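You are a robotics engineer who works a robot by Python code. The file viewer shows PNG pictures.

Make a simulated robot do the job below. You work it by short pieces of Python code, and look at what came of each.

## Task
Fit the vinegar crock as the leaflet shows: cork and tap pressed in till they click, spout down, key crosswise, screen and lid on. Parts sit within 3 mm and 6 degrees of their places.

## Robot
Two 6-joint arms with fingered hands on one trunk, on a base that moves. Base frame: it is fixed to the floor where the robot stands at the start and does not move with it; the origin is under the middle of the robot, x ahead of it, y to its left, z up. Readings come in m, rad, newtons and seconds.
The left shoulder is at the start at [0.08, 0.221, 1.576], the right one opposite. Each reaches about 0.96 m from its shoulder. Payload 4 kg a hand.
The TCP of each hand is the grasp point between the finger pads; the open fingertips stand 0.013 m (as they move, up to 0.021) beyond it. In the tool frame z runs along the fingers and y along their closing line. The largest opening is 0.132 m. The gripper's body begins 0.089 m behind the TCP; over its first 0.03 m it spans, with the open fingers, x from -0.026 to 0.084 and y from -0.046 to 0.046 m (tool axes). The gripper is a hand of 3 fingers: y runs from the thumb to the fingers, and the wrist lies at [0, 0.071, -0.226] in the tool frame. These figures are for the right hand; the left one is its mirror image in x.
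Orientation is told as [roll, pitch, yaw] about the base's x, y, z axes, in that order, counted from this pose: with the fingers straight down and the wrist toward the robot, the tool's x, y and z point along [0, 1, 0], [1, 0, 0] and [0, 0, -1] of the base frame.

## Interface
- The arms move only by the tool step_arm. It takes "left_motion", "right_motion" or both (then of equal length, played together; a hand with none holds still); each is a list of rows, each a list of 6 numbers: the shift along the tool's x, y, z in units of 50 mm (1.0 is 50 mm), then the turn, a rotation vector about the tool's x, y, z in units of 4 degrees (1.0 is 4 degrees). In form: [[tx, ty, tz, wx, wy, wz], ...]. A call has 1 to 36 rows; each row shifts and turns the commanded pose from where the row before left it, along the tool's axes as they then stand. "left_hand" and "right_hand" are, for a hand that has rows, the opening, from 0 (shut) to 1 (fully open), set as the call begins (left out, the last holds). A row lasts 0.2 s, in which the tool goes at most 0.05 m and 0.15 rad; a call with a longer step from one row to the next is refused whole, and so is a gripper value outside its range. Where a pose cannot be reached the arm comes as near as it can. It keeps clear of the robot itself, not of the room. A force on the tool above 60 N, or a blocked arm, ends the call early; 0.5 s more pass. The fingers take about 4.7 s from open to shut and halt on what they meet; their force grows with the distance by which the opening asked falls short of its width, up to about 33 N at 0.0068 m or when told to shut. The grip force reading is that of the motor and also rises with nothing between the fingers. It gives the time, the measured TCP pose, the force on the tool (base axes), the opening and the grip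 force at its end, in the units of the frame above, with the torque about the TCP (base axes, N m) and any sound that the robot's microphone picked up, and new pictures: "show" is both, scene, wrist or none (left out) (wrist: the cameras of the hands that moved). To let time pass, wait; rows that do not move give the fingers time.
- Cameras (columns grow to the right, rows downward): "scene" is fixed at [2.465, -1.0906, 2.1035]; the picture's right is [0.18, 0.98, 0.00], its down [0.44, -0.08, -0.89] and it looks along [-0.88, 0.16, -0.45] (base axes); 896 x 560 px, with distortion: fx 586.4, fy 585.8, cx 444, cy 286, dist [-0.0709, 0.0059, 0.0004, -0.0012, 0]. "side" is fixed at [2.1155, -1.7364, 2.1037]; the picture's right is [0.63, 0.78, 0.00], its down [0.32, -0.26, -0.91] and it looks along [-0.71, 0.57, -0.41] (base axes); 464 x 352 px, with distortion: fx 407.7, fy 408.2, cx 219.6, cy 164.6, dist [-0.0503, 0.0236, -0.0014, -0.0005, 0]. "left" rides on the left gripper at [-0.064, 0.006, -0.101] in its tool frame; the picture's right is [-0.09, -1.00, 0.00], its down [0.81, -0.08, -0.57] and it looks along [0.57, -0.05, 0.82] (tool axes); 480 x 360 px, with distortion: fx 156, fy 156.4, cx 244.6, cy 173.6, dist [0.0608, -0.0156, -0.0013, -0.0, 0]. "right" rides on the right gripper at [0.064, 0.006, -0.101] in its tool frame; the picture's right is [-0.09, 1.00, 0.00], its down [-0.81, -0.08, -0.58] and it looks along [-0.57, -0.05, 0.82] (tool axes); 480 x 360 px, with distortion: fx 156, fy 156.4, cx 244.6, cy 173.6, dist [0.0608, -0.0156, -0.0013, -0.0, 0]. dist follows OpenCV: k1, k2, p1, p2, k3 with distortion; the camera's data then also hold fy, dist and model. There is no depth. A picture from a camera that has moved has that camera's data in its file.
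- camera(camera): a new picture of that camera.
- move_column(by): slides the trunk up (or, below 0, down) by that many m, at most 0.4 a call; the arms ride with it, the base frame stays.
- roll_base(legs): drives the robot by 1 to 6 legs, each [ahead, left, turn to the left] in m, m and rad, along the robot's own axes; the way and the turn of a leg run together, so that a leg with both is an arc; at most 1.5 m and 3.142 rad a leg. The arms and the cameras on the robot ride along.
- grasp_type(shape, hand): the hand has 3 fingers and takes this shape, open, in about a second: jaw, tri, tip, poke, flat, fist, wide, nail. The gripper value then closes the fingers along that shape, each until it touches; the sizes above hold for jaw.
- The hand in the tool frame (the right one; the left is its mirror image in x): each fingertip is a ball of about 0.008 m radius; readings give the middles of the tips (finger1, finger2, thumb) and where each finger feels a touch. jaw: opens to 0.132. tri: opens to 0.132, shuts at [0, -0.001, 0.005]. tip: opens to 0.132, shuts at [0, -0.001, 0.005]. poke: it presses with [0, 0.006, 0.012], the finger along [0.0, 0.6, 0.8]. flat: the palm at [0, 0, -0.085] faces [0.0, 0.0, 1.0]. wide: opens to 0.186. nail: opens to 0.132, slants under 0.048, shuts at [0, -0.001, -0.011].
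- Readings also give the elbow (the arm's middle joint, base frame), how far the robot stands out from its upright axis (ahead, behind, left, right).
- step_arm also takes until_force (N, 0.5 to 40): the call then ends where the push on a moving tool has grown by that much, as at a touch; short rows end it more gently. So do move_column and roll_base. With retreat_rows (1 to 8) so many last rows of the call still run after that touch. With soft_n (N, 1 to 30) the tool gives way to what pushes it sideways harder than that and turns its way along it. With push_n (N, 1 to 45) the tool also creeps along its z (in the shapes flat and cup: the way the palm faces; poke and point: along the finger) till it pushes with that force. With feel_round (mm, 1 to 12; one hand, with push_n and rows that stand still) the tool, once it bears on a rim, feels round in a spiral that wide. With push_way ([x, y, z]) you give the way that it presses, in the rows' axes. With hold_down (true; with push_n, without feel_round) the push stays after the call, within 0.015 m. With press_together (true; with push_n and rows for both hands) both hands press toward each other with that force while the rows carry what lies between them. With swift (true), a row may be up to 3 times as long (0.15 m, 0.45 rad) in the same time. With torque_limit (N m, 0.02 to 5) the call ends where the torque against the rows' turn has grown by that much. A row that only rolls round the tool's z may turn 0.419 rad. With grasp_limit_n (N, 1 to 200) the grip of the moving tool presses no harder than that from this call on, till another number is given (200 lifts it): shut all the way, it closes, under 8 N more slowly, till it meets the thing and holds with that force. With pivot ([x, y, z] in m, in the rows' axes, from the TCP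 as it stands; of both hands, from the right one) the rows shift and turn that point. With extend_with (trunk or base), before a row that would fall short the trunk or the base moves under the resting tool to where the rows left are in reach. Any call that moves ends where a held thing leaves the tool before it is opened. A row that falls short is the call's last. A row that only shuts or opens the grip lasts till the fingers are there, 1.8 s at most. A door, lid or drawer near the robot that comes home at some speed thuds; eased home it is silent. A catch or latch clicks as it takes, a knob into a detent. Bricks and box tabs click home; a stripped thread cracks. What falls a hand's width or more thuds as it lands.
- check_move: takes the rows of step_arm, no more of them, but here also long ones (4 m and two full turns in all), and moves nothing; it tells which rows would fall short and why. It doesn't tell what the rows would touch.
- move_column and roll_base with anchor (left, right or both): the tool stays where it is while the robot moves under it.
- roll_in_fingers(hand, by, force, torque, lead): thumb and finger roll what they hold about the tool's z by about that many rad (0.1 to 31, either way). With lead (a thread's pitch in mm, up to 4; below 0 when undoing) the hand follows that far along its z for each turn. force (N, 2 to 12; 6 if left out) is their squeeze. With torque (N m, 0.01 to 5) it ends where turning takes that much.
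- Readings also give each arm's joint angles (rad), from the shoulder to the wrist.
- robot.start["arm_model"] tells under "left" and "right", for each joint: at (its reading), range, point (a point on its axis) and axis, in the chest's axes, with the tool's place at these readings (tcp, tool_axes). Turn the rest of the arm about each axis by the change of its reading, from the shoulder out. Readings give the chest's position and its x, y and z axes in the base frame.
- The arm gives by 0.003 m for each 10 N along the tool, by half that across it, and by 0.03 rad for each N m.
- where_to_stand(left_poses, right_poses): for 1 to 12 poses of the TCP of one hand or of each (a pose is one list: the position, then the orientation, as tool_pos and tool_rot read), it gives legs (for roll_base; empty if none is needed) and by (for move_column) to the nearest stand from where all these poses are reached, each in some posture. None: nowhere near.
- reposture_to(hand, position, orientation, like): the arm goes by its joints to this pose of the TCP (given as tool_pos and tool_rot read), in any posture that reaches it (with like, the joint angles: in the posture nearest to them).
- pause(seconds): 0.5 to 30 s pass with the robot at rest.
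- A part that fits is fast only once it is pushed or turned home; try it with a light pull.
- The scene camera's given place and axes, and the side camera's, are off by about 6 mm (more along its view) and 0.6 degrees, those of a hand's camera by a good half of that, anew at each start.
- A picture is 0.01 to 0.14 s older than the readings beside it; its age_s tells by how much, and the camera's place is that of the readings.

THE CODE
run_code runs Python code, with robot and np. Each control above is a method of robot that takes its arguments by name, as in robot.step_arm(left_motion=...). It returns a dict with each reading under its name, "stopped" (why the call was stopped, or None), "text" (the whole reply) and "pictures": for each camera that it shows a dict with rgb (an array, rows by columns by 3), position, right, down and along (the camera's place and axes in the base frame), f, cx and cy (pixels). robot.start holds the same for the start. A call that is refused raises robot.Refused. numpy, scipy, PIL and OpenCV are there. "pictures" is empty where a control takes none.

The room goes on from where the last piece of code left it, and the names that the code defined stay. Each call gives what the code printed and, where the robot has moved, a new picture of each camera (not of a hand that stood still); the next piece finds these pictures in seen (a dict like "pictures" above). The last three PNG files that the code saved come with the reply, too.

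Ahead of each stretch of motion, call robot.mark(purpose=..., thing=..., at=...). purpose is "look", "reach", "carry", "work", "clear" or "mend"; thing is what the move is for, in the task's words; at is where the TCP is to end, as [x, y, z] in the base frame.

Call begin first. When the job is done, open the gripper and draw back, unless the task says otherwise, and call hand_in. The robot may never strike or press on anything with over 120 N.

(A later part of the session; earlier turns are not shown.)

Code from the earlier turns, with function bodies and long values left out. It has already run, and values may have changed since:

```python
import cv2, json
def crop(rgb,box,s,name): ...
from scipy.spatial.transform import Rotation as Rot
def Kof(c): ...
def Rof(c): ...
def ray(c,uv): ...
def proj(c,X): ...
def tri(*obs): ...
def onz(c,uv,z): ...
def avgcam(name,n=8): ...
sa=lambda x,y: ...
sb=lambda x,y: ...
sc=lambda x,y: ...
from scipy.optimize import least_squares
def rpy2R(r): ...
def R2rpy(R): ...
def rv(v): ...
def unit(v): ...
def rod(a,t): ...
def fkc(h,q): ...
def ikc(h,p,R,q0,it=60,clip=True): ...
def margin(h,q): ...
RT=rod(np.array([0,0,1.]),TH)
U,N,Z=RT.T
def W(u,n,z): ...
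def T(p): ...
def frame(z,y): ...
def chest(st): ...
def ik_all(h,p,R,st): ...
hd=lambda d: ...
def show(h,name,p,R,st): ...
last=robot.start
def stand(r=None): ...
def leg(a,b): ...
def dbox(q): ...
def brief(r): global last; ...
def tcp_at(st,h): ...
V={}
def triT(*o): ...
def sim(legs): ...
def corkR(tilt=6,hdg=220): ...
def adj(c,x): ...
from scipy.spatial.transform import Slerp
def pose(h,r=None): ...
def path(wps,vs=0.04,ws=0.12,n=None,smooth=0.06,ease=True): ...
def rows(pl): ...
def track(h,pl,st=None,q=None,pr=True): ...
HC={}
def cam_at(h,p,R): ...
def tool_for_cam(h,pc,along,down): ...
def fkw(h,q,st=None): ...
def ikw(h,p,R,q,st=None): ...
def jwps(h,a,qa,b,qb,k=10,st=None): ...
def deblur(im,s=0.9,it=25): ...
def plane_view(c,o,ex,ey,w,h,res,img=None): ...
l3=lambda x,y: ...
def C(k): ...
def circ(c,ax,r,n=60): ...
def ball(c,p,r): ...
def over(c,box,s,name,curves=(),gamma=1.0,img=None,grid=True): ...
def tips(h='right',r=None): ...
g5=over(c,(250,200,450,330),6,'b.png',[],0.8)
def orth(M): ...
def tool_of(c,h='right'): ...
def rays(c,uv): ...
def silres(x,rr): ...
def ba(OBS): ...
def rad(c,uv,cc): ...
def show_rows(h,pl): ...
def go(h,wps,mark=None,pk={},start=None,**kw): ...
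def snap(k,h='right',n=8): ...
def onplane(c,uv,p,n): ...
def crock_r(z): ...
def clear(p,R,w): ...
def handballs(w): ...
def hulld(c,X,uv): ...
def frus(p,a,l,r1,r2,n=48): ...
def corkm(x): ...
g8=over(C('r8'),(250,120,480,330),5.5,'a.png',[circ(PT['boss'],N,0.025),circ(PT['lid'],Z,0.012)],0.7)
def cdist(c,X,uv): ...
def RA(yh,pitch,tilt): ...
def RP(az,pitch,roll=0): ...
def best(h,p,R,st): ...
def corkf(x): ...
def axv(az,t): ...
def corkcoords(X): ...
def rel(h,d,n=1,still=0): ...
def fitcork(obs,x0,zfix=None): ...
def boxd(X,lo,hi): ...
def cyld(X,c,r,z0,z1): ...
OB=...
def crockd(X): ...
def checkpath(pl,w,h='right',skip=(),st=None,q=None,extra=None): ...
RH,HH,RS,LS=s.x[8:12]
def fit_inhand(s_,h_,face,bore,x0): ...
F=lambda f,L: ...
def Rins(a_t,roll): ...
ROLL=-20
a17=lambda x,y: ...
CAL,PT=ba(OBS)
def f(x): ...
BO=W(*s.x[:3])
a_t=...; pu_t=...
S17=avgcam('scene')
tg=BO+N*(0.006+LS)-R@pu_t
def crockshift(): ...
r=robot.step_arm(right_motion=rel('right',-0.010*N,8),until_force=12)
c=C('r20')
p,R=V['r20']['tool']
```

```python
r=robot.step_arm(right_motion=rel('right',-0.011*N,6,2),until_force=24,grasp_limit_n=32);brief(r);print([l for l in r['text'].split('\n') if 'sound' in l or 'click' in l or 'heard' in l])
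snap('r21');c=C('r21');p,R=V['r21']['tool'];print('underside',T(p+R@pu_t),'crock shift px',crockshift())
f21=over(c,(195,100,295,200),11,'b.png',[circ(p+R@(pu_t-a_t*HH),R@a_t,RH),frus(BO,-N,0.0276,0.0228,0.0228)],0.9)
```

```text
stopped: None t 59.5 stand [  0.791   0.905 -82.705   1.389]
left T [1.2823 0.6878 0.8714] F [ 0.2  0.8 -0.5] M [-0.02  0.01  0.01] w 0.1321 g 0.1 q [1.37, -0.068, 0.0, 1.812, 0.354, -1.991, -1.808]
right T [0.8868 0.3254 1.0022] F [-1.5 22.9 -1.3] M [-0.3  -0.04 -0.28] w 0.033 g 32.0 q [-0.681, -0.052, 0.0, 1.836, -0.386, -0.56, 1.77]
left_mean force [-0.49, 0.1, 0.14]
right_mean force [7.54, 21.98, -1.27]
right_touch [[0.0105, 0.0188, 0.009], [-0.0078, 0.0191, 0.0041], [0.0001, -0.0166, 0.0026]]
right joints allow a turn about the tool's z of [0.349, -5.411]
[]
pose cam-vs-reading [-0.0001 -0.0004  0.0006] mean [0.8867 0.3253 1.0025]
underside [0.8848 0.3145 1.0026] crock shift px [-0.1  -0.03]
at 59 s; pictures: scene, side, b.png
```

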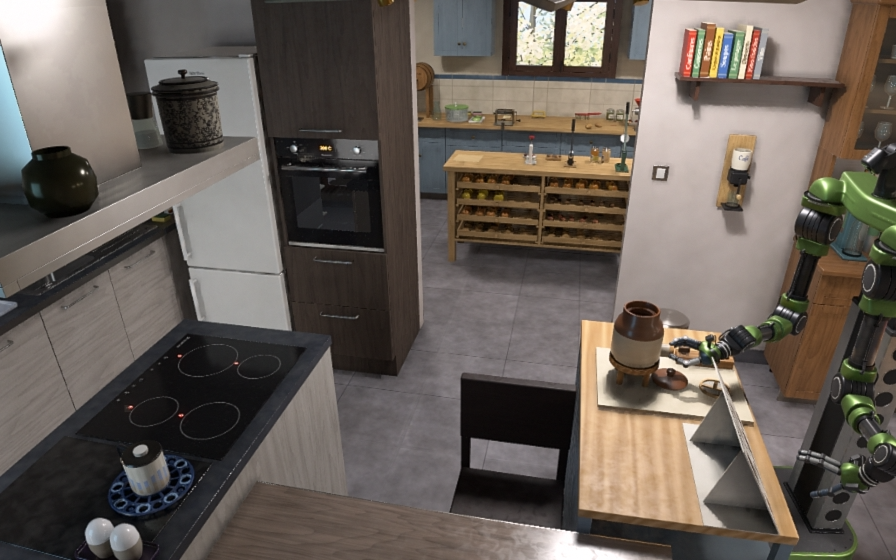

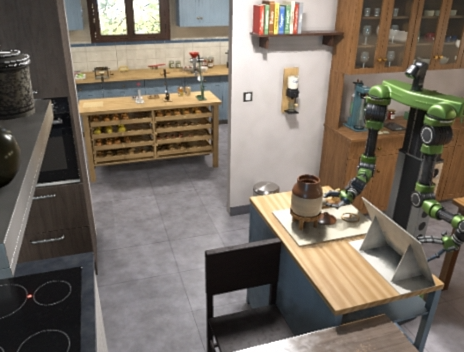

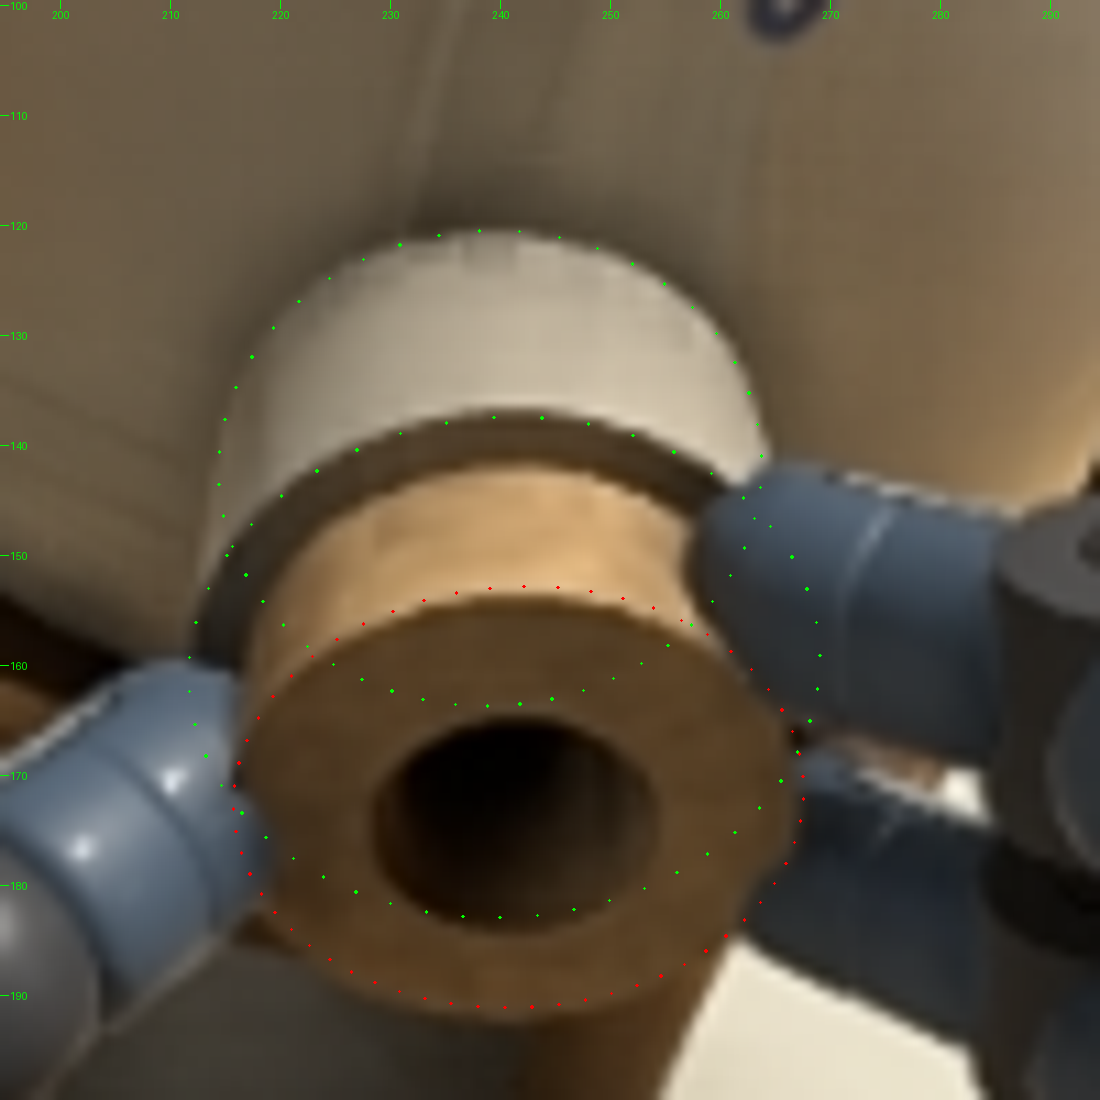

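```python
robot.mark(purpose='work',thing='cork',at=(BO+0.016*N).tolist())
brief(robot.step_arm(right_motion=rel('right',0.0112*N,2)))
p,R=pose('right');p=(p+V['r21']['tool'][0])/2
R2=RP(270,0,ROLL);p2=W(0.8848,0.3308,1.0023)-R2@np.array([0,0.0012,0])
rw=rows(path([(p,R),(p2,R2)],n=3))
brief(robot.step_arm(right_motion=[[0]*6]*2+rw,right_hand=0.33))
snap('r22');c=C('r22');p,R=V['r22']['tool'];pu=BO+0.001*N;ca=-N;print([corkcoords(p+R@np.array(t)) for t in last['right_fingertips']])
f22=over(c,(195,100,295,200),11,'b.png',[frus(BO,N,HH,RH,RH),frus(BO,-N,0.0276,0.0228,0.0228)],0.9)
```

```text
stopped: None t 60.2 stand [  0.792   0.905 -83.164   1.39 ]
left T [1.2834 0.6828 0.8703] F [-0.2 -0.6 -0.6] M [-0.02  0.    0.02] w 0.1321 g 0.1 q [1.37, -0.068, 0.0, 1.812, 0.354, -1.991, -1.808]
right T [0.8876 0.3279 1.0015] F [ 0.9  6.7 -0.6] M [-0.09 -0.02 -0.09] w 0.0321 g 32.0 q [-0.686, -0.061, 0.0, 1.854, -0.386, -0.571, 1.768]
right_touch [[0.0091, 0.0183, 0.0066], [-0.0078, 0.0189, 0.0045], [0.0007, -0.0161, 0.0031]]
right joints allow a turn about the tool's z of [0.349, -5.411]
stopped: None t 63.4 stand [  0.792   0.906 -83.164   1.39 ]
left T [1.2831 0.6829 0.8703] F [0.3 0.1 0.2] M [ 0.    0.02 -0.02] w 0.1321 g 0.0 q [1.37, -0.068, 0.0, 1.812, 0.354, -1.991, -1.808]
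right T [0.8855 0.3287 1.0003] F [ 0.1  0.4 -0.4] M [ 0.01 -0.02  0.02] w 0.0437 g 0.0 q [-0.644, -0.112, 0.0, 1.827, -0.258, -0.379, 1.559]
right joints allow a turn about the tool's z of [0.175, -5.585]
pose cam-vs-reading [-0.0001  0.0009  0.0013] mean [0.8855 0.3292 1.001 ]
[array([ 0.0086, -0.0236,  0.021 ,  0.1472]), array([ 0.0085, -0.0318, -0.0017,  0.1245]), array([ 0.0105,  0.0297, -0.011 ,  0.1153])]
at 63 s; pictures: scene, right, side, b.png
```

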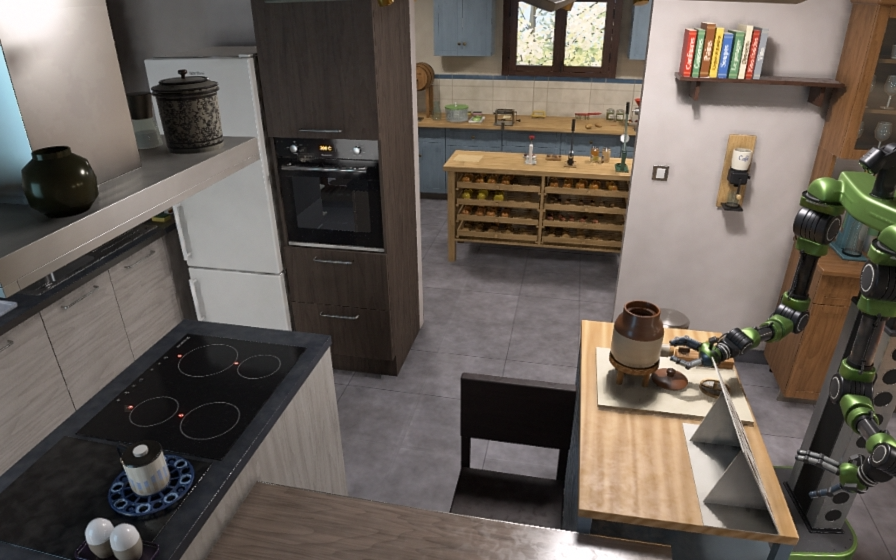

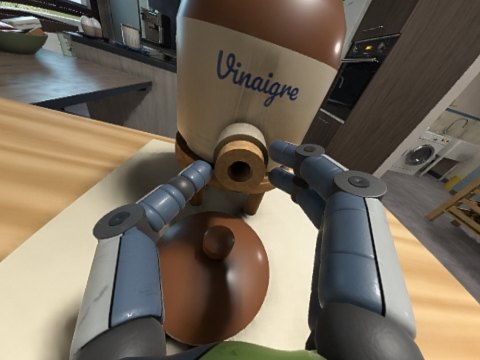

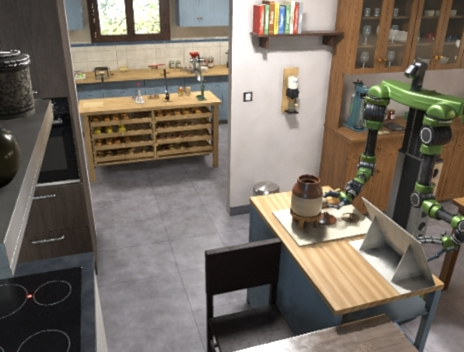

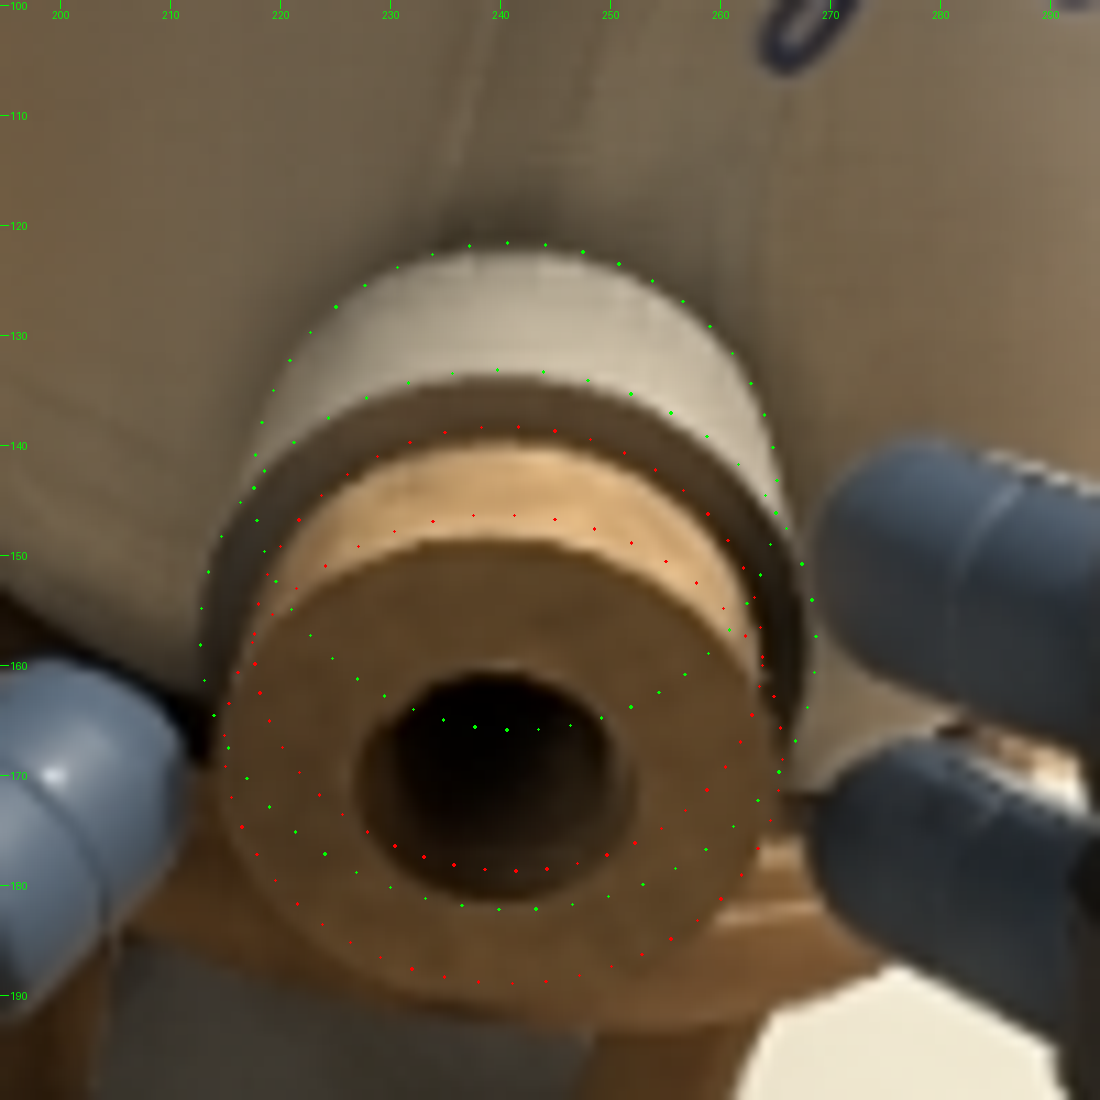

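```python
rw=rel('right',W(0,0.0012,0.0003),1,2);rw[0][3]=-0.55
brief(robot.step_arm(right_motion=rw,right_hand=0.1,grasp_limit_n=30))
r=robot.step_arm(right_motion=rel('right',-0.013*N,6,2),until_force=26);brief(r)
snap('r23');c=C('r23');p,R=V['r23']['tool']
f23=over(c,(195,100,295,200),11,'b.png',[frus(BO,N,HH,RH,RH),frus(BO,-N,0.0276,0.0228,0.0228)],0.9)
```

```text
stopped: None t 64.4 stand [  0.792   0.906 -83.164   1.39 ]
left T [1.2832 0.6829 0.8702] F [ 0.2 -0.3  1.1] M [0.03 0.03 0.  ] w 0.1321 g 0.1 q [1.37, -0.068, 0.0, 1.812, 0.354, -1.991, -1.808]
right T [0.8856 0.3302 1.0011] F [ 0.3 -0.3 -0.8] M [0.   0.02 0.03] w 0.0311 g 29.8 q [-0.668, -0.106, 0.0, 1.815, -0.417, -0.386, 1.716]
left_mean force [0.15, 0.09, 0.1]
right_mean force [0.08, -0.03, -0.32]
right_touch [[0.0085, 0.0192, 0.0037], [-0.008, 0.0191, 0.0048], [0.0, -0.0155, 0.0032]]
right joints allow a turn about the tool's z of [0.175, -5.585]
stopped: None t 66.2 stand [  0.792   0.904 -82.934   1.39 ]
left T [1.2826 0.6867 0.8698] F [ 0.4  0.8 -0.3] M [ 0.01 -0.02 -0.01] w 0.1321 g 0.0 q [1.37, -0.068, 0.0, 1.813, 0.354, -1.991, -1.808]
right T [0.8858 0.3249 1.0018] F [ 1.6 22.2 -0.5] M [-0.07 -0.04 -0.17] w 0.0317 g 30.3 q [-0.653, -0.089, 0.0, 1.796, -0.382, -0.382, 1.682]
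left_mean force [-0.49, 0.36, 0.47]
right_mean force [9.55, 19.15, -0.23]
right_touch [[0.0082, 0.0184, 0.0043], [-0.0081, 0.0181, 0.0035], [0.0002, -0.0158, 0.003]]
right joints allow a turn about the tool's z of [0.175, -5.585]
heard snap
pose cam-vs-reading [-0.0002  0.0007 -0.    ] mean [0.8857 0.3253 1.0018]
at 66 s; pictures: scene, right, side, b.png
```

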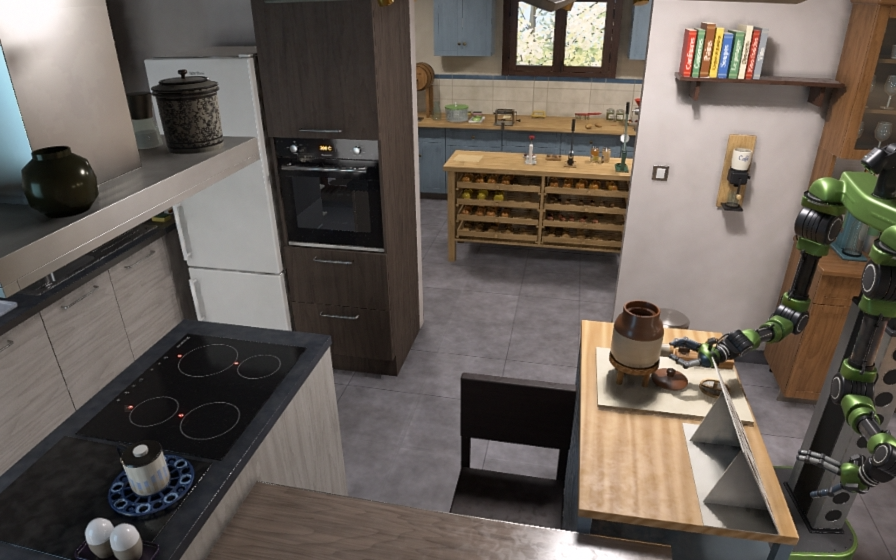

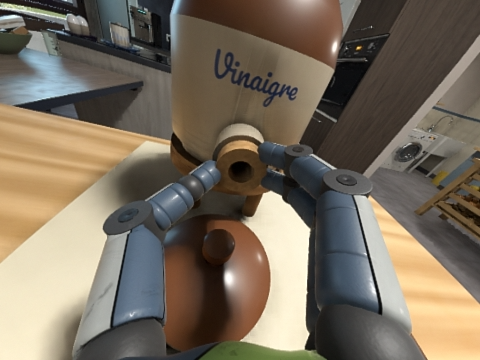

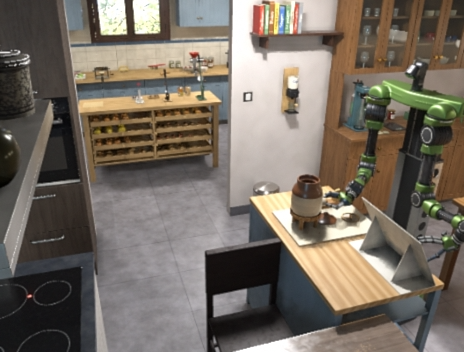

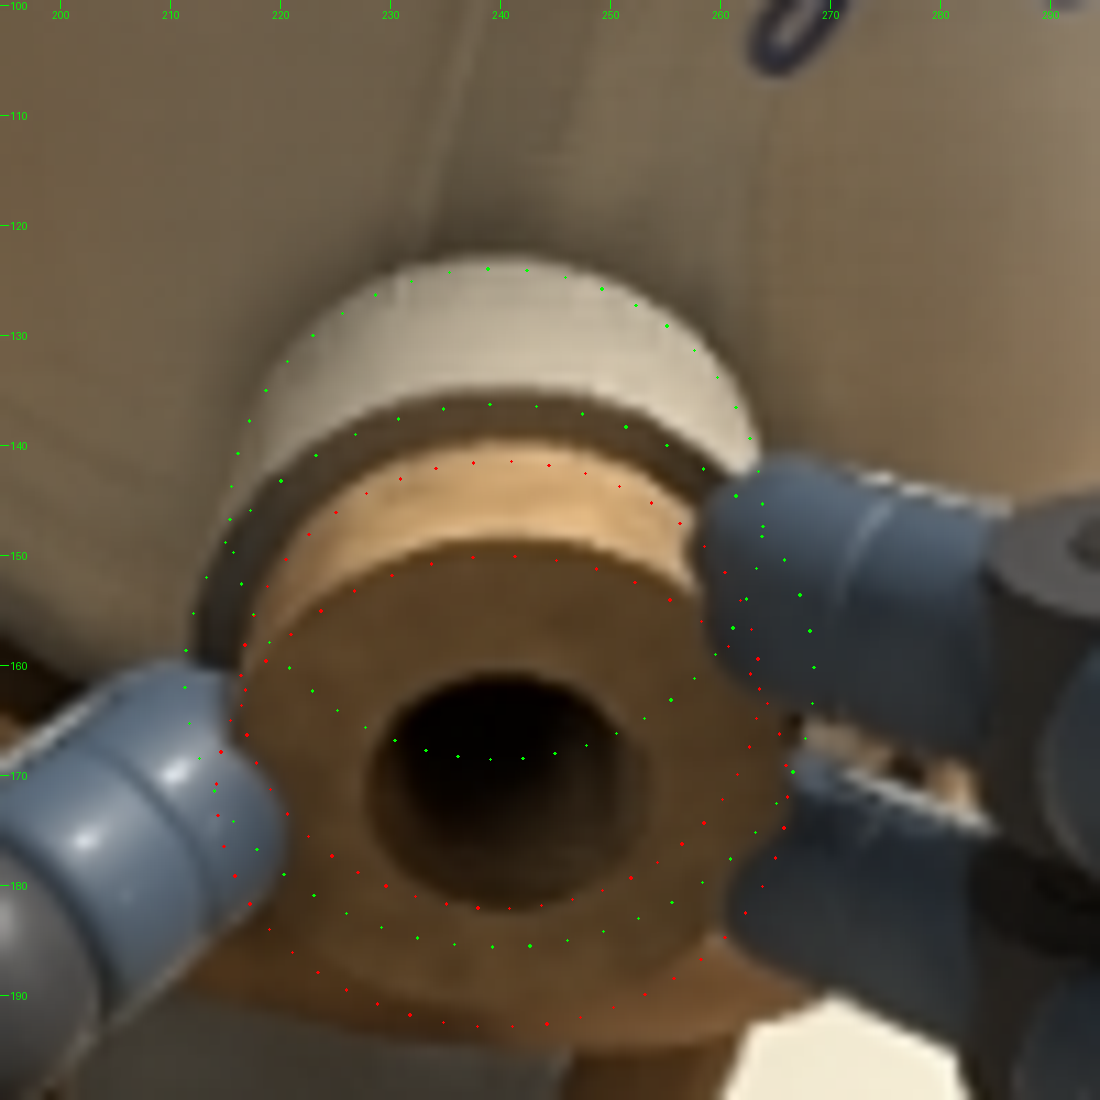

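```python
r=robot.step_arm(right_motion=rel('right',0.0135*N,3,3));brief(r);print(T(r['right_mean force']))
snap('r24');c=C('r24')
f24=over(c,(195,100,295,200),11,'b.png',[frus(BO,N,HH,RH,RH),frus(BO,-N,0.0276,0.0228,0.0228)],0.9)
f17b=over(C('r17'),(390,300,480,360),10,'a.png',[],1.2)
```

```text
stopped: None t 67.5 stand [  0.792   0.904 -82.934   1.391]
left T [1.284  0.6822 0.8699] F [-0.7 -1.   0. ] M [ 0.01 -0.03 -0.02] w 0.1321 g 0.0 q [1.372, -0.068, 0.0, 1.813, 0.354, -1.993, -1.81]
right T [0.8855 0.3264 1.0006] F [ 2.9 -1.9 -0.8] M [-0.02 -0.04 -0.05] w 0.0309 g 29.7 q [-0.663, -0.103, 0.0, 1.813, -0.41, -0.386, 1.71]
left_mean force [0.17, -0.03, -0.13]
right_mean force [1.52, -3.18, -0.02]
right_touch [[0.0071, 0.0181, 0.0039], [-0.0079, 0.0176, 0.003], [0.0, -0.0171, 0.0032]]
right joints allow a turn about the tool's z of [0.175, -5.585]
[ 2.609  -2.3698 -0.02  ]
pose cam-vs-reading [-0.0012  0.0006  0.0013] mean [0.8849 0.3267 1.0013]
at 68 s; pictures: scene, left, side, b.png, a.png
```

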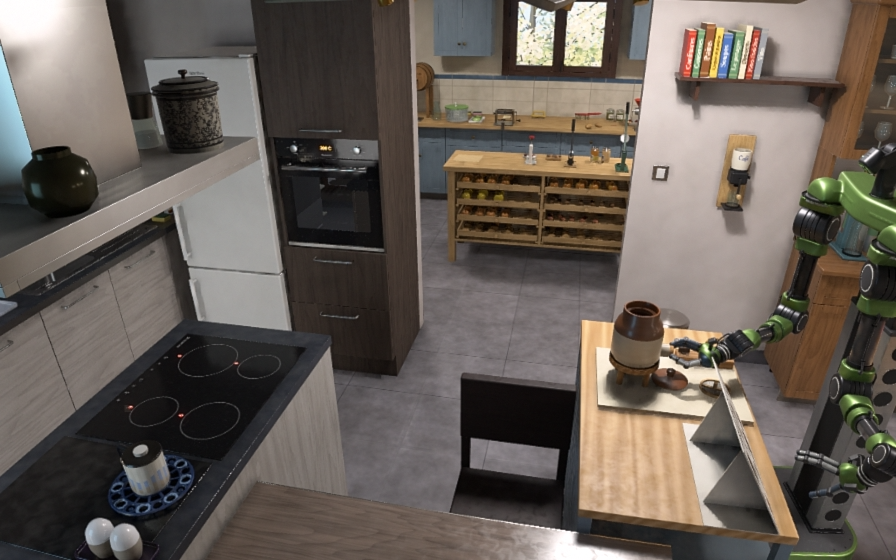

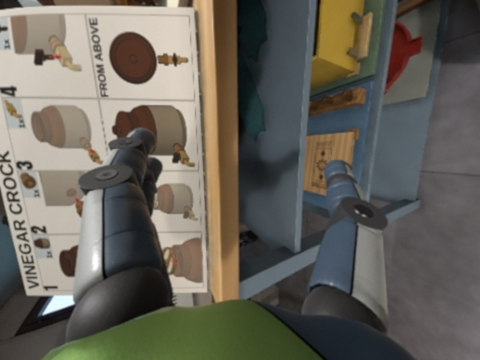

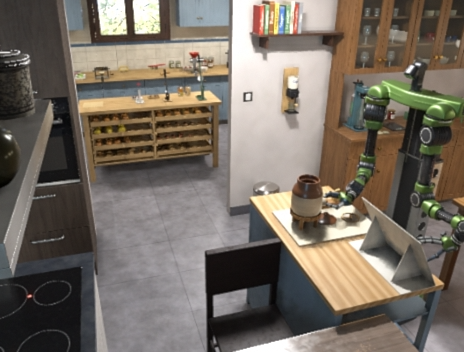

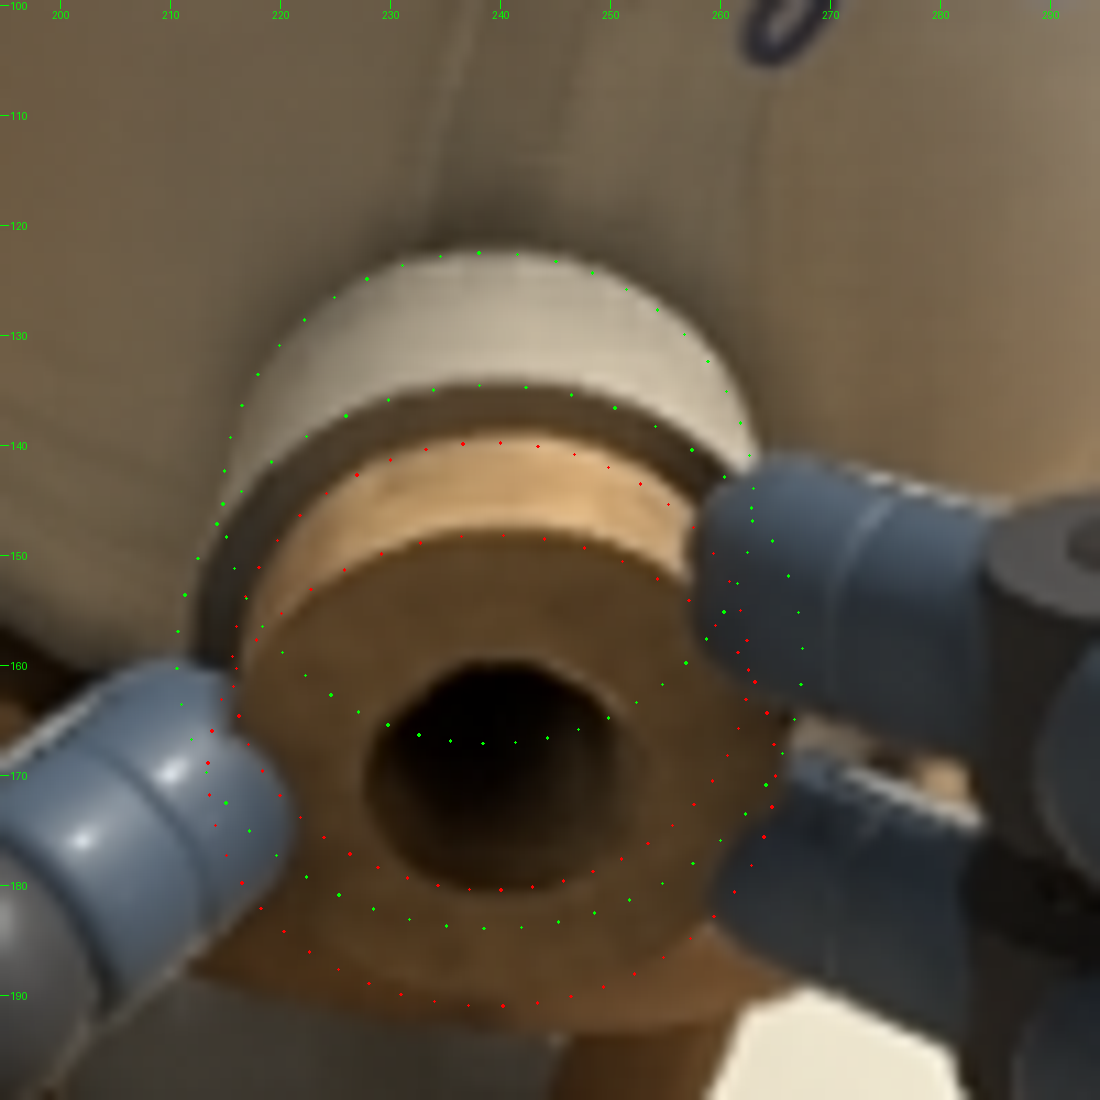

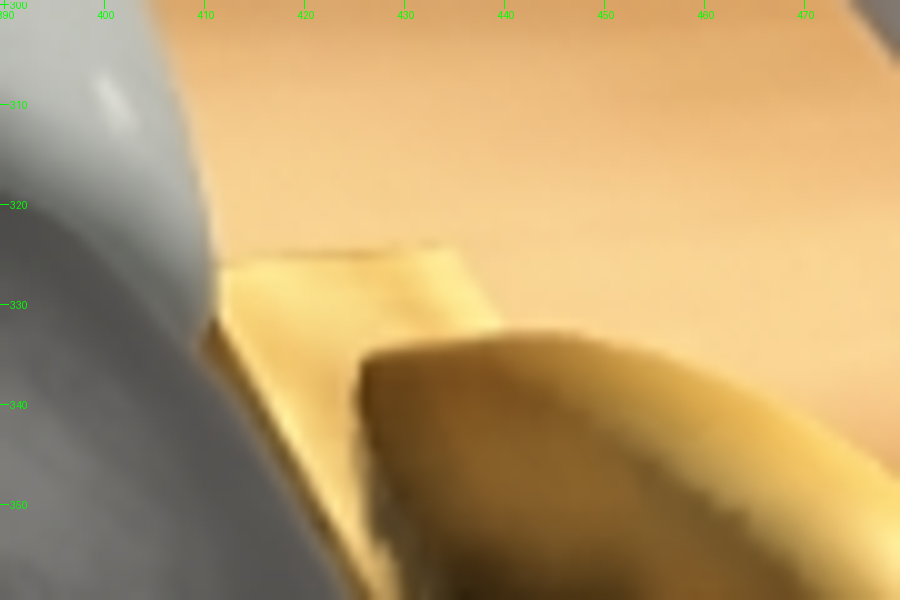

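```python
def tapc(x,su,sn,top): return W(x[0],x[1],0)+hd(x[2])*su*x[3]/2+hd(x[2]+90)*sn*x[4]/2+Z*(x[6] if top else x[5])
TO=[('l3',l3(968,853),(1,1,1)),('l3',l3(1108,865),(-1,1,1)),('l3',l3(925,1003),(1,1,0)),('l3',l3(1040,1008),(-1,1,0)),('l3',l3(935,835),(1,-1,1)),('l3',l3(893,965),(1,-1,0)),
('r17',f17b(450,245),(-1,-1,1)),('r8',g8(1130,355),(-1,-1,0)),('r8',g8(1175,605),(1,-1,1)),('r5',g5(1062,302),(-1,1,1)),('r5',g5(1003,280),(-1,-1,1))]
s=least_squares(lambda x:np.concatenate([proj(C(k),tapc(x,*sg))[0]-uv for k,uv,sg in TO]),[0.745,0.475,0,0.03,0.024,0.91,0.955],x_scale=[.01,.01,10,.01,.01,.01,.01],loss='soft_l1');print(s.x,np.round(s.fun,1));xt=s.x
def boxe(cs,n=12):
    return np.vstack([np.linspace(cs[i],cs[j],n) for i in range(8) for j in range(i) if bin(i^j).count('1')==1])
tb=boxe([tapc(xt,a,b,c_) for a in(-1,1) for b in(-1,1) for c_ in (0,1)])
over(C('r8'),(390,160,480,250),9,'a.png',[tb],0.7);over(C('l3'),(200,0,270,50),12,'b.png',[tb],0.7)
st0=stand()
for zc in (1.39,1.45,1.5,1.56):
  print(zc)
  for th in (0,15,25):
    st=st0[:3]+(zc,);print('  th',th,'pick',best('right',W(0.745,0.475,0.94),RP(270,90+th),st),'up',best('right',W(0.745,0.475,0.99),RP(270,90+th),st)[0],'ins',best('right',W(0.885,0.36,1.002),RP(270,th),st),'pre',best('right',W(0.885,0.41,1.002),RP(270,th),st)[1][4:])
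```

```text
[ 0.7442  0.4715 -3.6599  0.0265  0.0204  0.9109  0.9558] [ 0.3 -1.3 -0.4 -1.  -0.2  1.5  0.6 -0.1 -0.8 -2.2  0.6  0.2 -0.8  0.1
  0.3  0.5 -0.3  0.4 -1.5  0.2  1.4 -0.4]
1.39
  th 0 pick (np.float64(0.0), [-0.15, -0.02, 0.0, 2.15, 0.69, -1.84, 2.14]) up 0.0 ins (np.float64(0.0), [-0.7, -0.17, 0.0, 1.82, -1.03, -0.15, 2.6]) pre [-1.33, -0.26, 2.89]
  th 15 pick (np.float64(0.0), [-0.11, 0.11, 0.0, 1.97, 0.82, -1.99, 2.29]) up 0.028 ins (np.float64(0.0), [-0.68, -0.15, 0.0, 1.97, -0.2, -0.46, 1.94]) pre [-0.46, -0.49, 2.2]
  th 25 pick (np.float64(0.017), [-0.09, 0.19, 0.0, 1.83, 0.91, -2.01, 2.38]) up 0.05 ins (np.float64(0.0), [-0.65, -0.11, 0.0, 2.03, -0.04, -0.69, 1.91]) pre [-0.22, -0.7, 2.08]
1.45
  th 0 pick (np.float64(0.0), [-0.15, -0.08, 0.0, 2.03, 0.67, -1.69, 2.02]) up 0.0 ins (np.float64(0.0), [-0.7, -0.15, 0.0, 1.62, 0.91, 0.16, 0.67]) pre [1.18, 0.28, 0.41]
  th 15 pick (np.float64(0.0), [-0.11, 0.06, 0.0, 1.85, 0.78, -1.86, 2.16]) up 0.0 ins (np.float64(0.0), [-0.68, -0.16, 0.0, 1.8, -0.32, -0.29, 2.07]) pre [-0.68, -0.34, 2.44]
  th 25 pick (np.float64(0.0), [-0.09, 0.15, 0.0, 1.7, 0.85, -1.95, 2.24]) up 0.011 ins (np.float64(0.0), [-0.65, -0.13, 0.0, 1.88, -0.06, -0.51, 1.92]) pre [-0.28, -0.52, 2.16]
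1.5
  th 0 pick (np.float64(0.0), [-0.15, -0.11, 0.0, 1.91, 0.67, -1.58, 1.93]) up 0.0 ins (np.float64(0.0), [-0.7, -0.11, 0.0, 1.43, 0.47, 0.28, 1.11]) pre [0.8, 0.36, 0.8]
  th 15 pick (np.float64(0.0), [-0.11, 0.04, 0.0, 1.73, 0.75, -1.76, 2.06]) up 0.0 ins (np.float64(0.0), [-0.68, -0.14, 0.0, 1.64, -0.62, -0.15, 2.37]) pre [-1.05, -0.24, 2.83]
  th 25 pick (np.float64(0.0), [-0.09, 0.13, 0.0, 1.58, 0.81, -1.85, 2.13]) up 0.0 ins (np.float64(0.0), [-0.65, -0.13, 0.0, 1.73, -0.08, -0.37, 1.94]) pre [-0.38, -0.39, 2.27]
1.56
  th 0 pick (np.float64(0.0), [-0.15, -0.11, 0.0, 1.74, 0.67, -1.44, 1.82]) up 0.0 ins (np.float64(0.0), [-0.7, -0.03, 0.0, 1.16, 0.29, 0.46, 1.31]) pre [0.55, 0.51, 1.08]
  th 15 pick (np.float64(0.0), [-0.11, 0.04, 0.0, 1.55, 0.74, -1.63, 1.94]) up 0.0 ins (np.float64(0.0), [-0.68, -0.1, 0.0, 1.41, 1.02, 0.1, 0.74]) pre [1.33, 0.22, 0.46]
  th 25 pick (np.float64(0.0), [-0.09, 0.14, 0.0, 1.39, 0.78, -1.72, 2.0]) up 0.0 ins (np.float64(0.0), [-0.65, -0.11, 0.0, 1.53, -0.15, -0.19, 2.02]) pre [-0.65, -0.23, 2.55]
at 68 s; pictures: a.png, b.png
```

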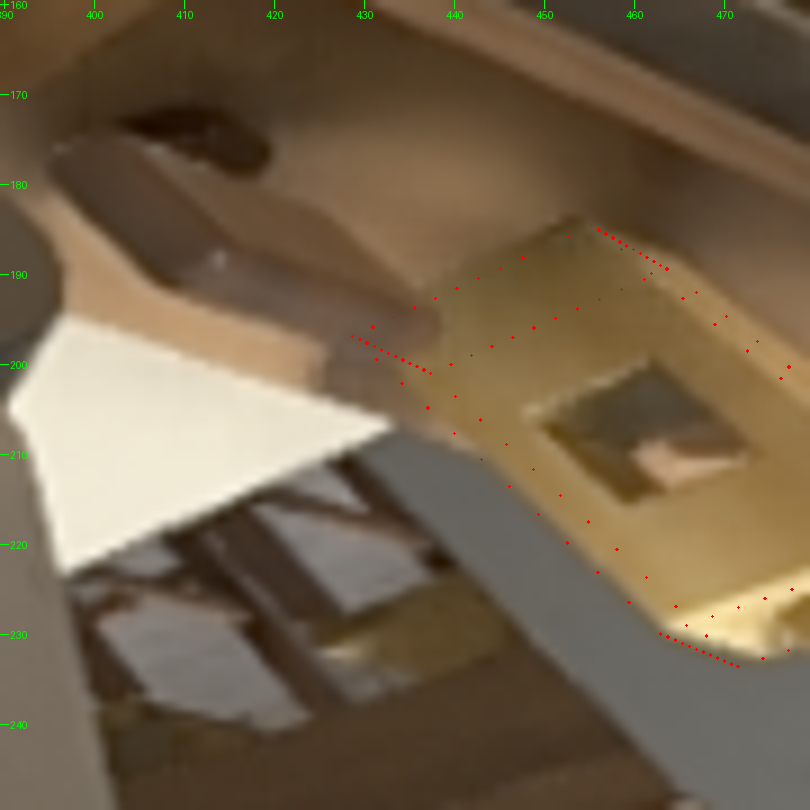

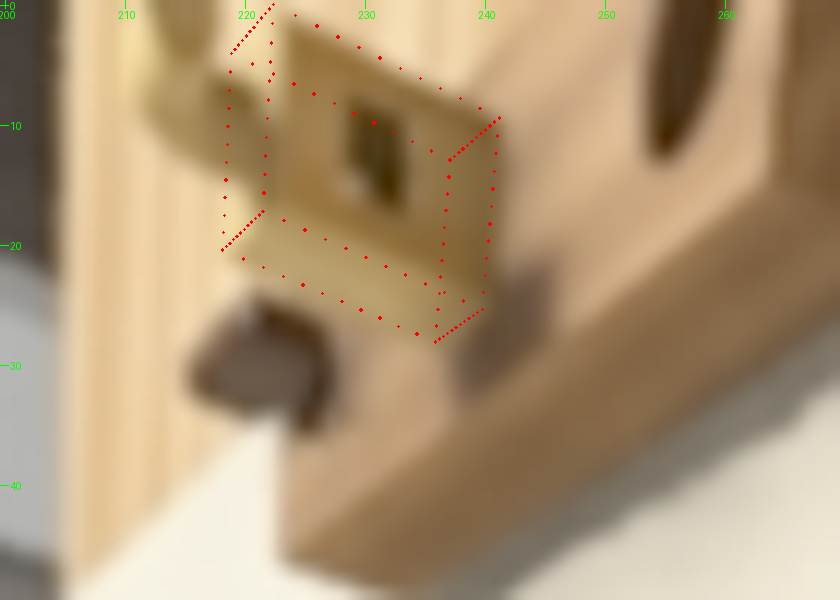

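```python
HC['left']=(HC['right'][0]*[-1,1,1],np.diag([-1,1,1.])@HC['right'][1]@np.diag([-1,1,1.]))
TL=cam_at('left',np.zeros(3),np.eye(3));TL['rgb']=V['l3']['rgb']
fl=over(TL,(110,115,370,200),5,'a.png',[ball(TL,np.array(t),0.008) for t in last['left_fingertips']],0.8,img=deblur(V['l1']['rgb'],0.9,12))
c=C('r21');LK=PT['lid']
fk=over(c,(160,195,280,335),8,'b.png',[circ(LK,Z,0.013),circ(LK-0.035*Z,Z,0.062)],0.7)
c=C('r8');fk8=over(c,(255,180,330,245),14,'c.png',[circ(LK,Z,0.013),circ(LK-0.012*Z,Z,0.013),circ(LK-0.022*Z,Z,0.009),circ(LK-0.035*Z,Z,0.062)],0.7)
```

```text
at 68 s; pictures: a.png, b.png, c.png
```

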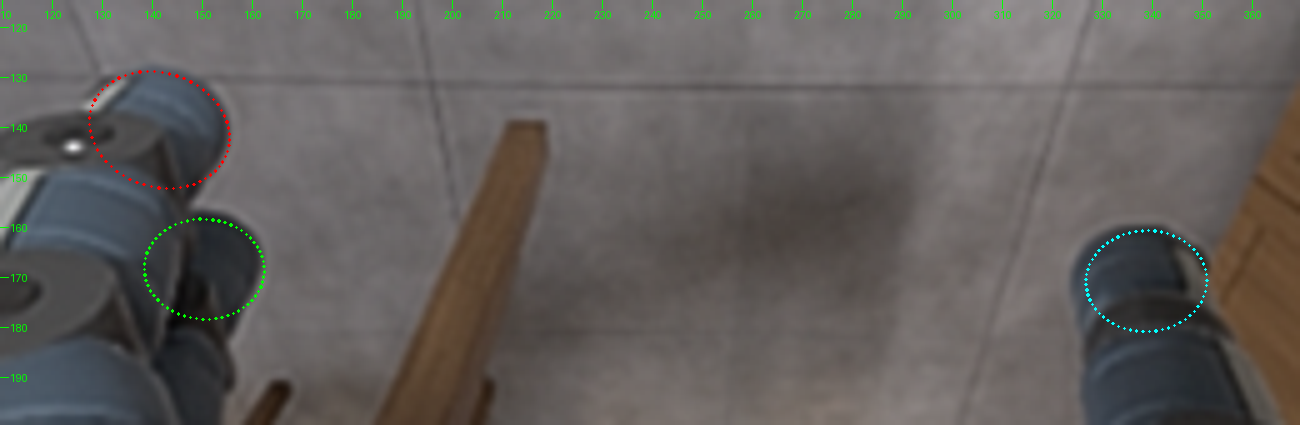

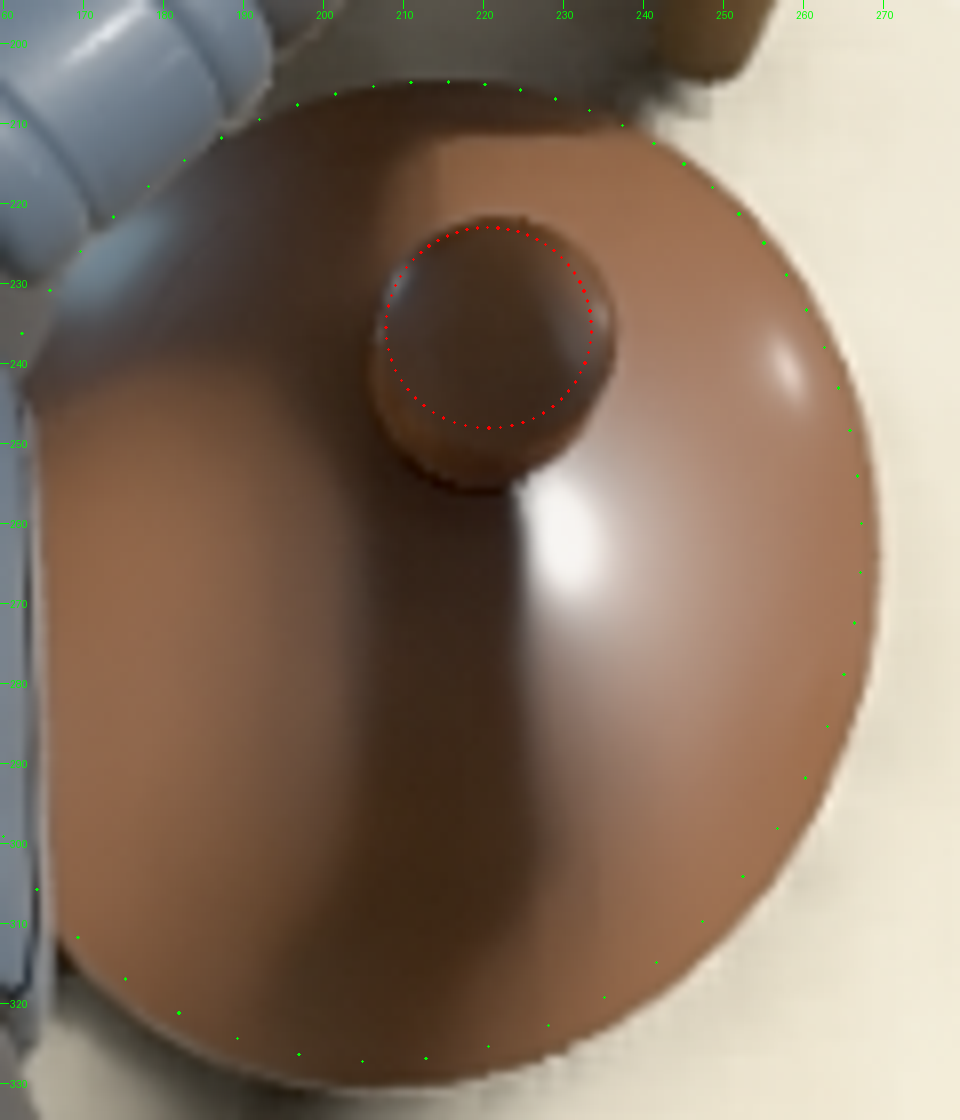

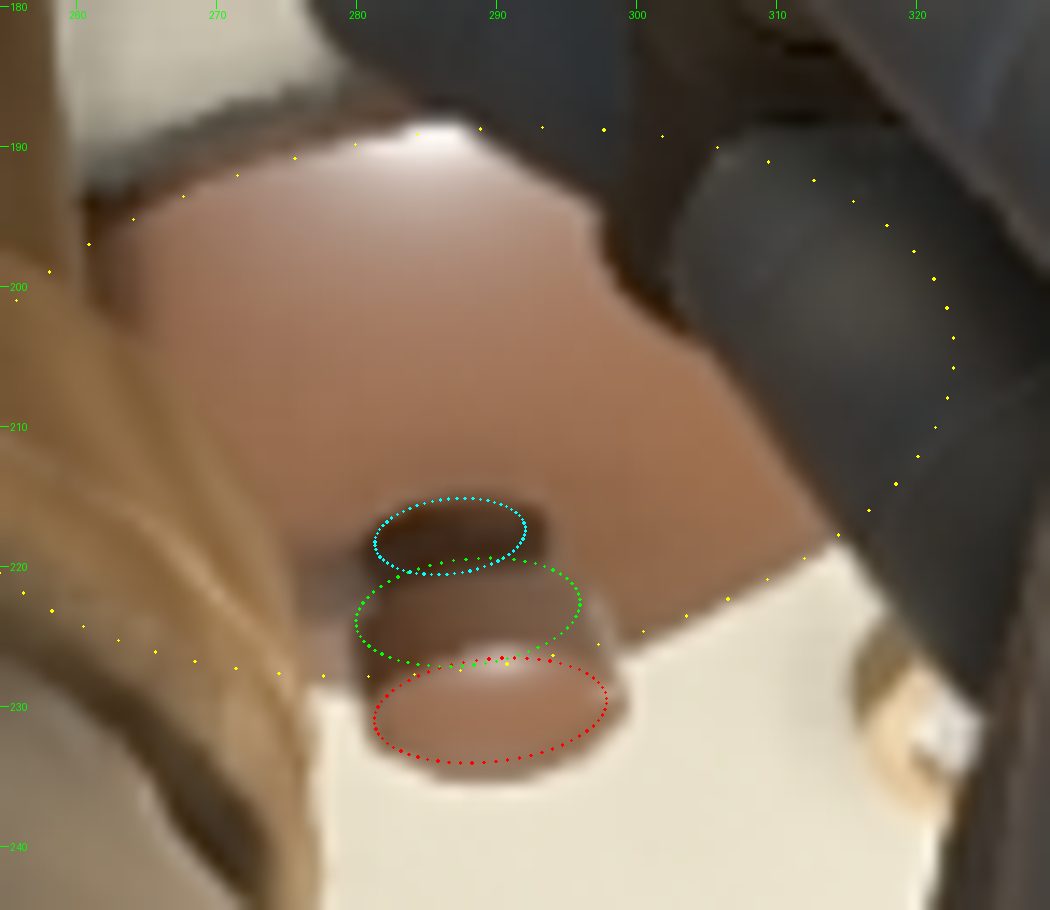

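```python
p,R=V['r24']['tool']
robot.mark(purpose='clear',thing='cork',at=(p+0.035*N+0.12*Z).tolist())
brief(robot.step_arm(right_motion=[[0]*6]*2+rel('right',0.035*N,3),right_hand=0.45))
snap('r25');f25=over(C('r25'),(195,90,295,190),11,'b.png',[frus(BO,N,HH,RH,RH),frus(BO,-N,0.0276,0.0228,0.0228),circ(BO+HH*N,N,0.0094)],0.9)
brief(robot.move_column(by=0.12))
OB['cork']=lambda X:np.hypot(np.maximum(np.hypot(X[:,0]-0.885,X[:,2]-1.0017)-0.019,0),np.maximum(X[:,1]-0.3285,0))
OB['boss']=lambda X:np.hypot(np.maximum(np.hypot(X[:,0]-0.885,X[:,2]-1.0017)-0.023,0),np.maximum(X[:,1]-0.3145,0))
OB['tap']=lambda X:np.minimum(boxd(X,[0.73,0.459,0],[0.759,0.484,0.957]),boxd(X,[0.737,0.463,0.95],[0.753,0.51,0.992]))
OB['leaflet']=lambda X:np.hypot(np.maximum(1.09-X[:,0],0),np.maximum(np.maximum((X[:,1]-0.548)*0.864+(X[:,2]-0.863)*0.503,X[:,2]-1.13),0))
def body(h,p,R,q,w,st=None):
    c,Rc=chest(st or stand());B=handballs(w)*([-1,1,1,1] if h=='left' else 1);pts=c+fkc(h,q)[2]@Rc.T
    return np.vstack([p+B[:,:3]@R.T,np.linspace(pts[3],pts[5],8)])@RT,np.r_[B[:,3],np.linspace(0.055,0.055,8)]
def checkpath(pl,w,h='right',skip=(),other=None,extra=None):
    o=track(h,pl,pr=False)
    if other: oo=track(other[0],other[1],pr=False)
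    for i,((p,R),(q,e)) in enumerate(zip(pl,o)):
        X,rr=body(h,p,R,q,w)
        if extra is not None: E=np.array(extra);X=np.vstack([X,(p+E[:,:3]@R.T)@RT]);rr=np.r_[rr,E[:,3]]
        d=sorted((round(float((OB[k](X)-rr).min()),3),k) for k in OB if k not in skip);aa=''
        if other:
            j=min(i,len(oo)-1);X2,r2=body(other[0],*other[1][j],oo[j][0],other[2]);aa='arms %.3f'%(np.linalg.norm(X[:,None]-X2,axis=2)-rr[:,None]-r2).min()
        print(i,np.round(T(p),3),np.round(q,2),'e%.3f'%e,d[:2],aa)
def RL_(yh,tilt): return frame(-Z*np.cos(np.radians(tilt))-hd(yh-90)*np.sin(np.radians(tilt)),hd(yh))
R_L=RL_(160,22);LK=W(0.887,0.335,0.917);pLg=LK-R_L@np.array([0,0.0015,0.0045]);preL=pLg-R_L[:,2]*0.035+0.012*N
R_W=RP(270,100);pW=W(0.67,0.47,1.06)
wl=[pose('left'),(W(1.05,0.62,1.0),Slerp([0,1],Rot.from_matrix([pose('left')[1],R_L]))(0.55).as_matrix()),(W(0.93,0.43,0.975),R_L),(preL,R_L)]
pll=path(wl,vs=0.04,ws=0.12);plr=path(jwps('right',pose('right'),last['right_joint angles'],(pW,R_W),[-0.1,0.1,0,1.8,0.75,-1.8,2.0]),n=len(pll)-1)
checkpath(pll+[(pLg,R_L)],0.055,'left',other=('right',plr,0.06));checkpath(plr,0.06)
```

```text
stopped: None t 70.3 stand [  0.792   0.904 -82.934   1.39 ]
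left T [1.282  0.6826 0.8704] F [-0.7  0.7 -0.1] M [ 0.02 -0.01 -0.02] w 0.1321 g 0.1 q [1.37, -0.068, 0.0, 1.812, 0.354, -1.991, -1.808]
right T [0.8851 0.365  1.0019] F [ 0.1 -1.   0. ] M [0.02 0.02 0.03] w 0.059 g 0.0 q [-0.745, -0.169, 0.0, 1.878, -0.583, -0.422, 1.885]
right joints allow a turn about the tool's z of [0.175, -5.585]
pose cam-vs-reading [-0.001   0.0004 -0.0005] mean [0.8846 0.3652 1.0016]
stopped: None t 72.2 stand [  0.792   0.904 -82.934   1.511]
left T [1.2827 0.6845 0.9905] F [-0.  -0.4  0.4] M [-0.01 -0.01 -0.01] w 0.1321 g 0.1 q [1.37, -0.068, 0.0, 1.808, 0.353, -1.99, -1.81]
right T [0.8845 0.3645 1.1213] F [1.  0.6 1. ] M [0.02 0.01 0.  ] w 0.059 g 0.2 q [-0.745, -0.168, 0.0, 1.874, -0.586, -0.421, 1.888]
Traceback (most recent call last):
  File "code52", line 28, in <module>
    pll=path(wl,vs=0.04,ws=0.12);plr=path(jwps('right',pose('right'),last['right_joint angles'],(pW,R_W),[-0.1,0.1,0,1.8,0.75,-1.8,2.0]),n=len(pll)-1)
                                          ~~~~^^^^^^^^^^^^^^^^^^^^^^^^^^^^^^^^^^^^^^^^^^^^^^^^^^^^^^^^^^^^^^^^^^^^^^^^^^^^^^^^^^^^^^^^^^
  File "code11", line 7, in jwps
    qa,e1=ikw(h,*a,qa,st);qb,e2=ikw(h,*b,qb,st);assert e2<1e-3,e2
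                                                       ^^^^^^^
AssertionError: 0.022599621669152022
at 72 s; pictures: scene, right, left, side, b.png
```

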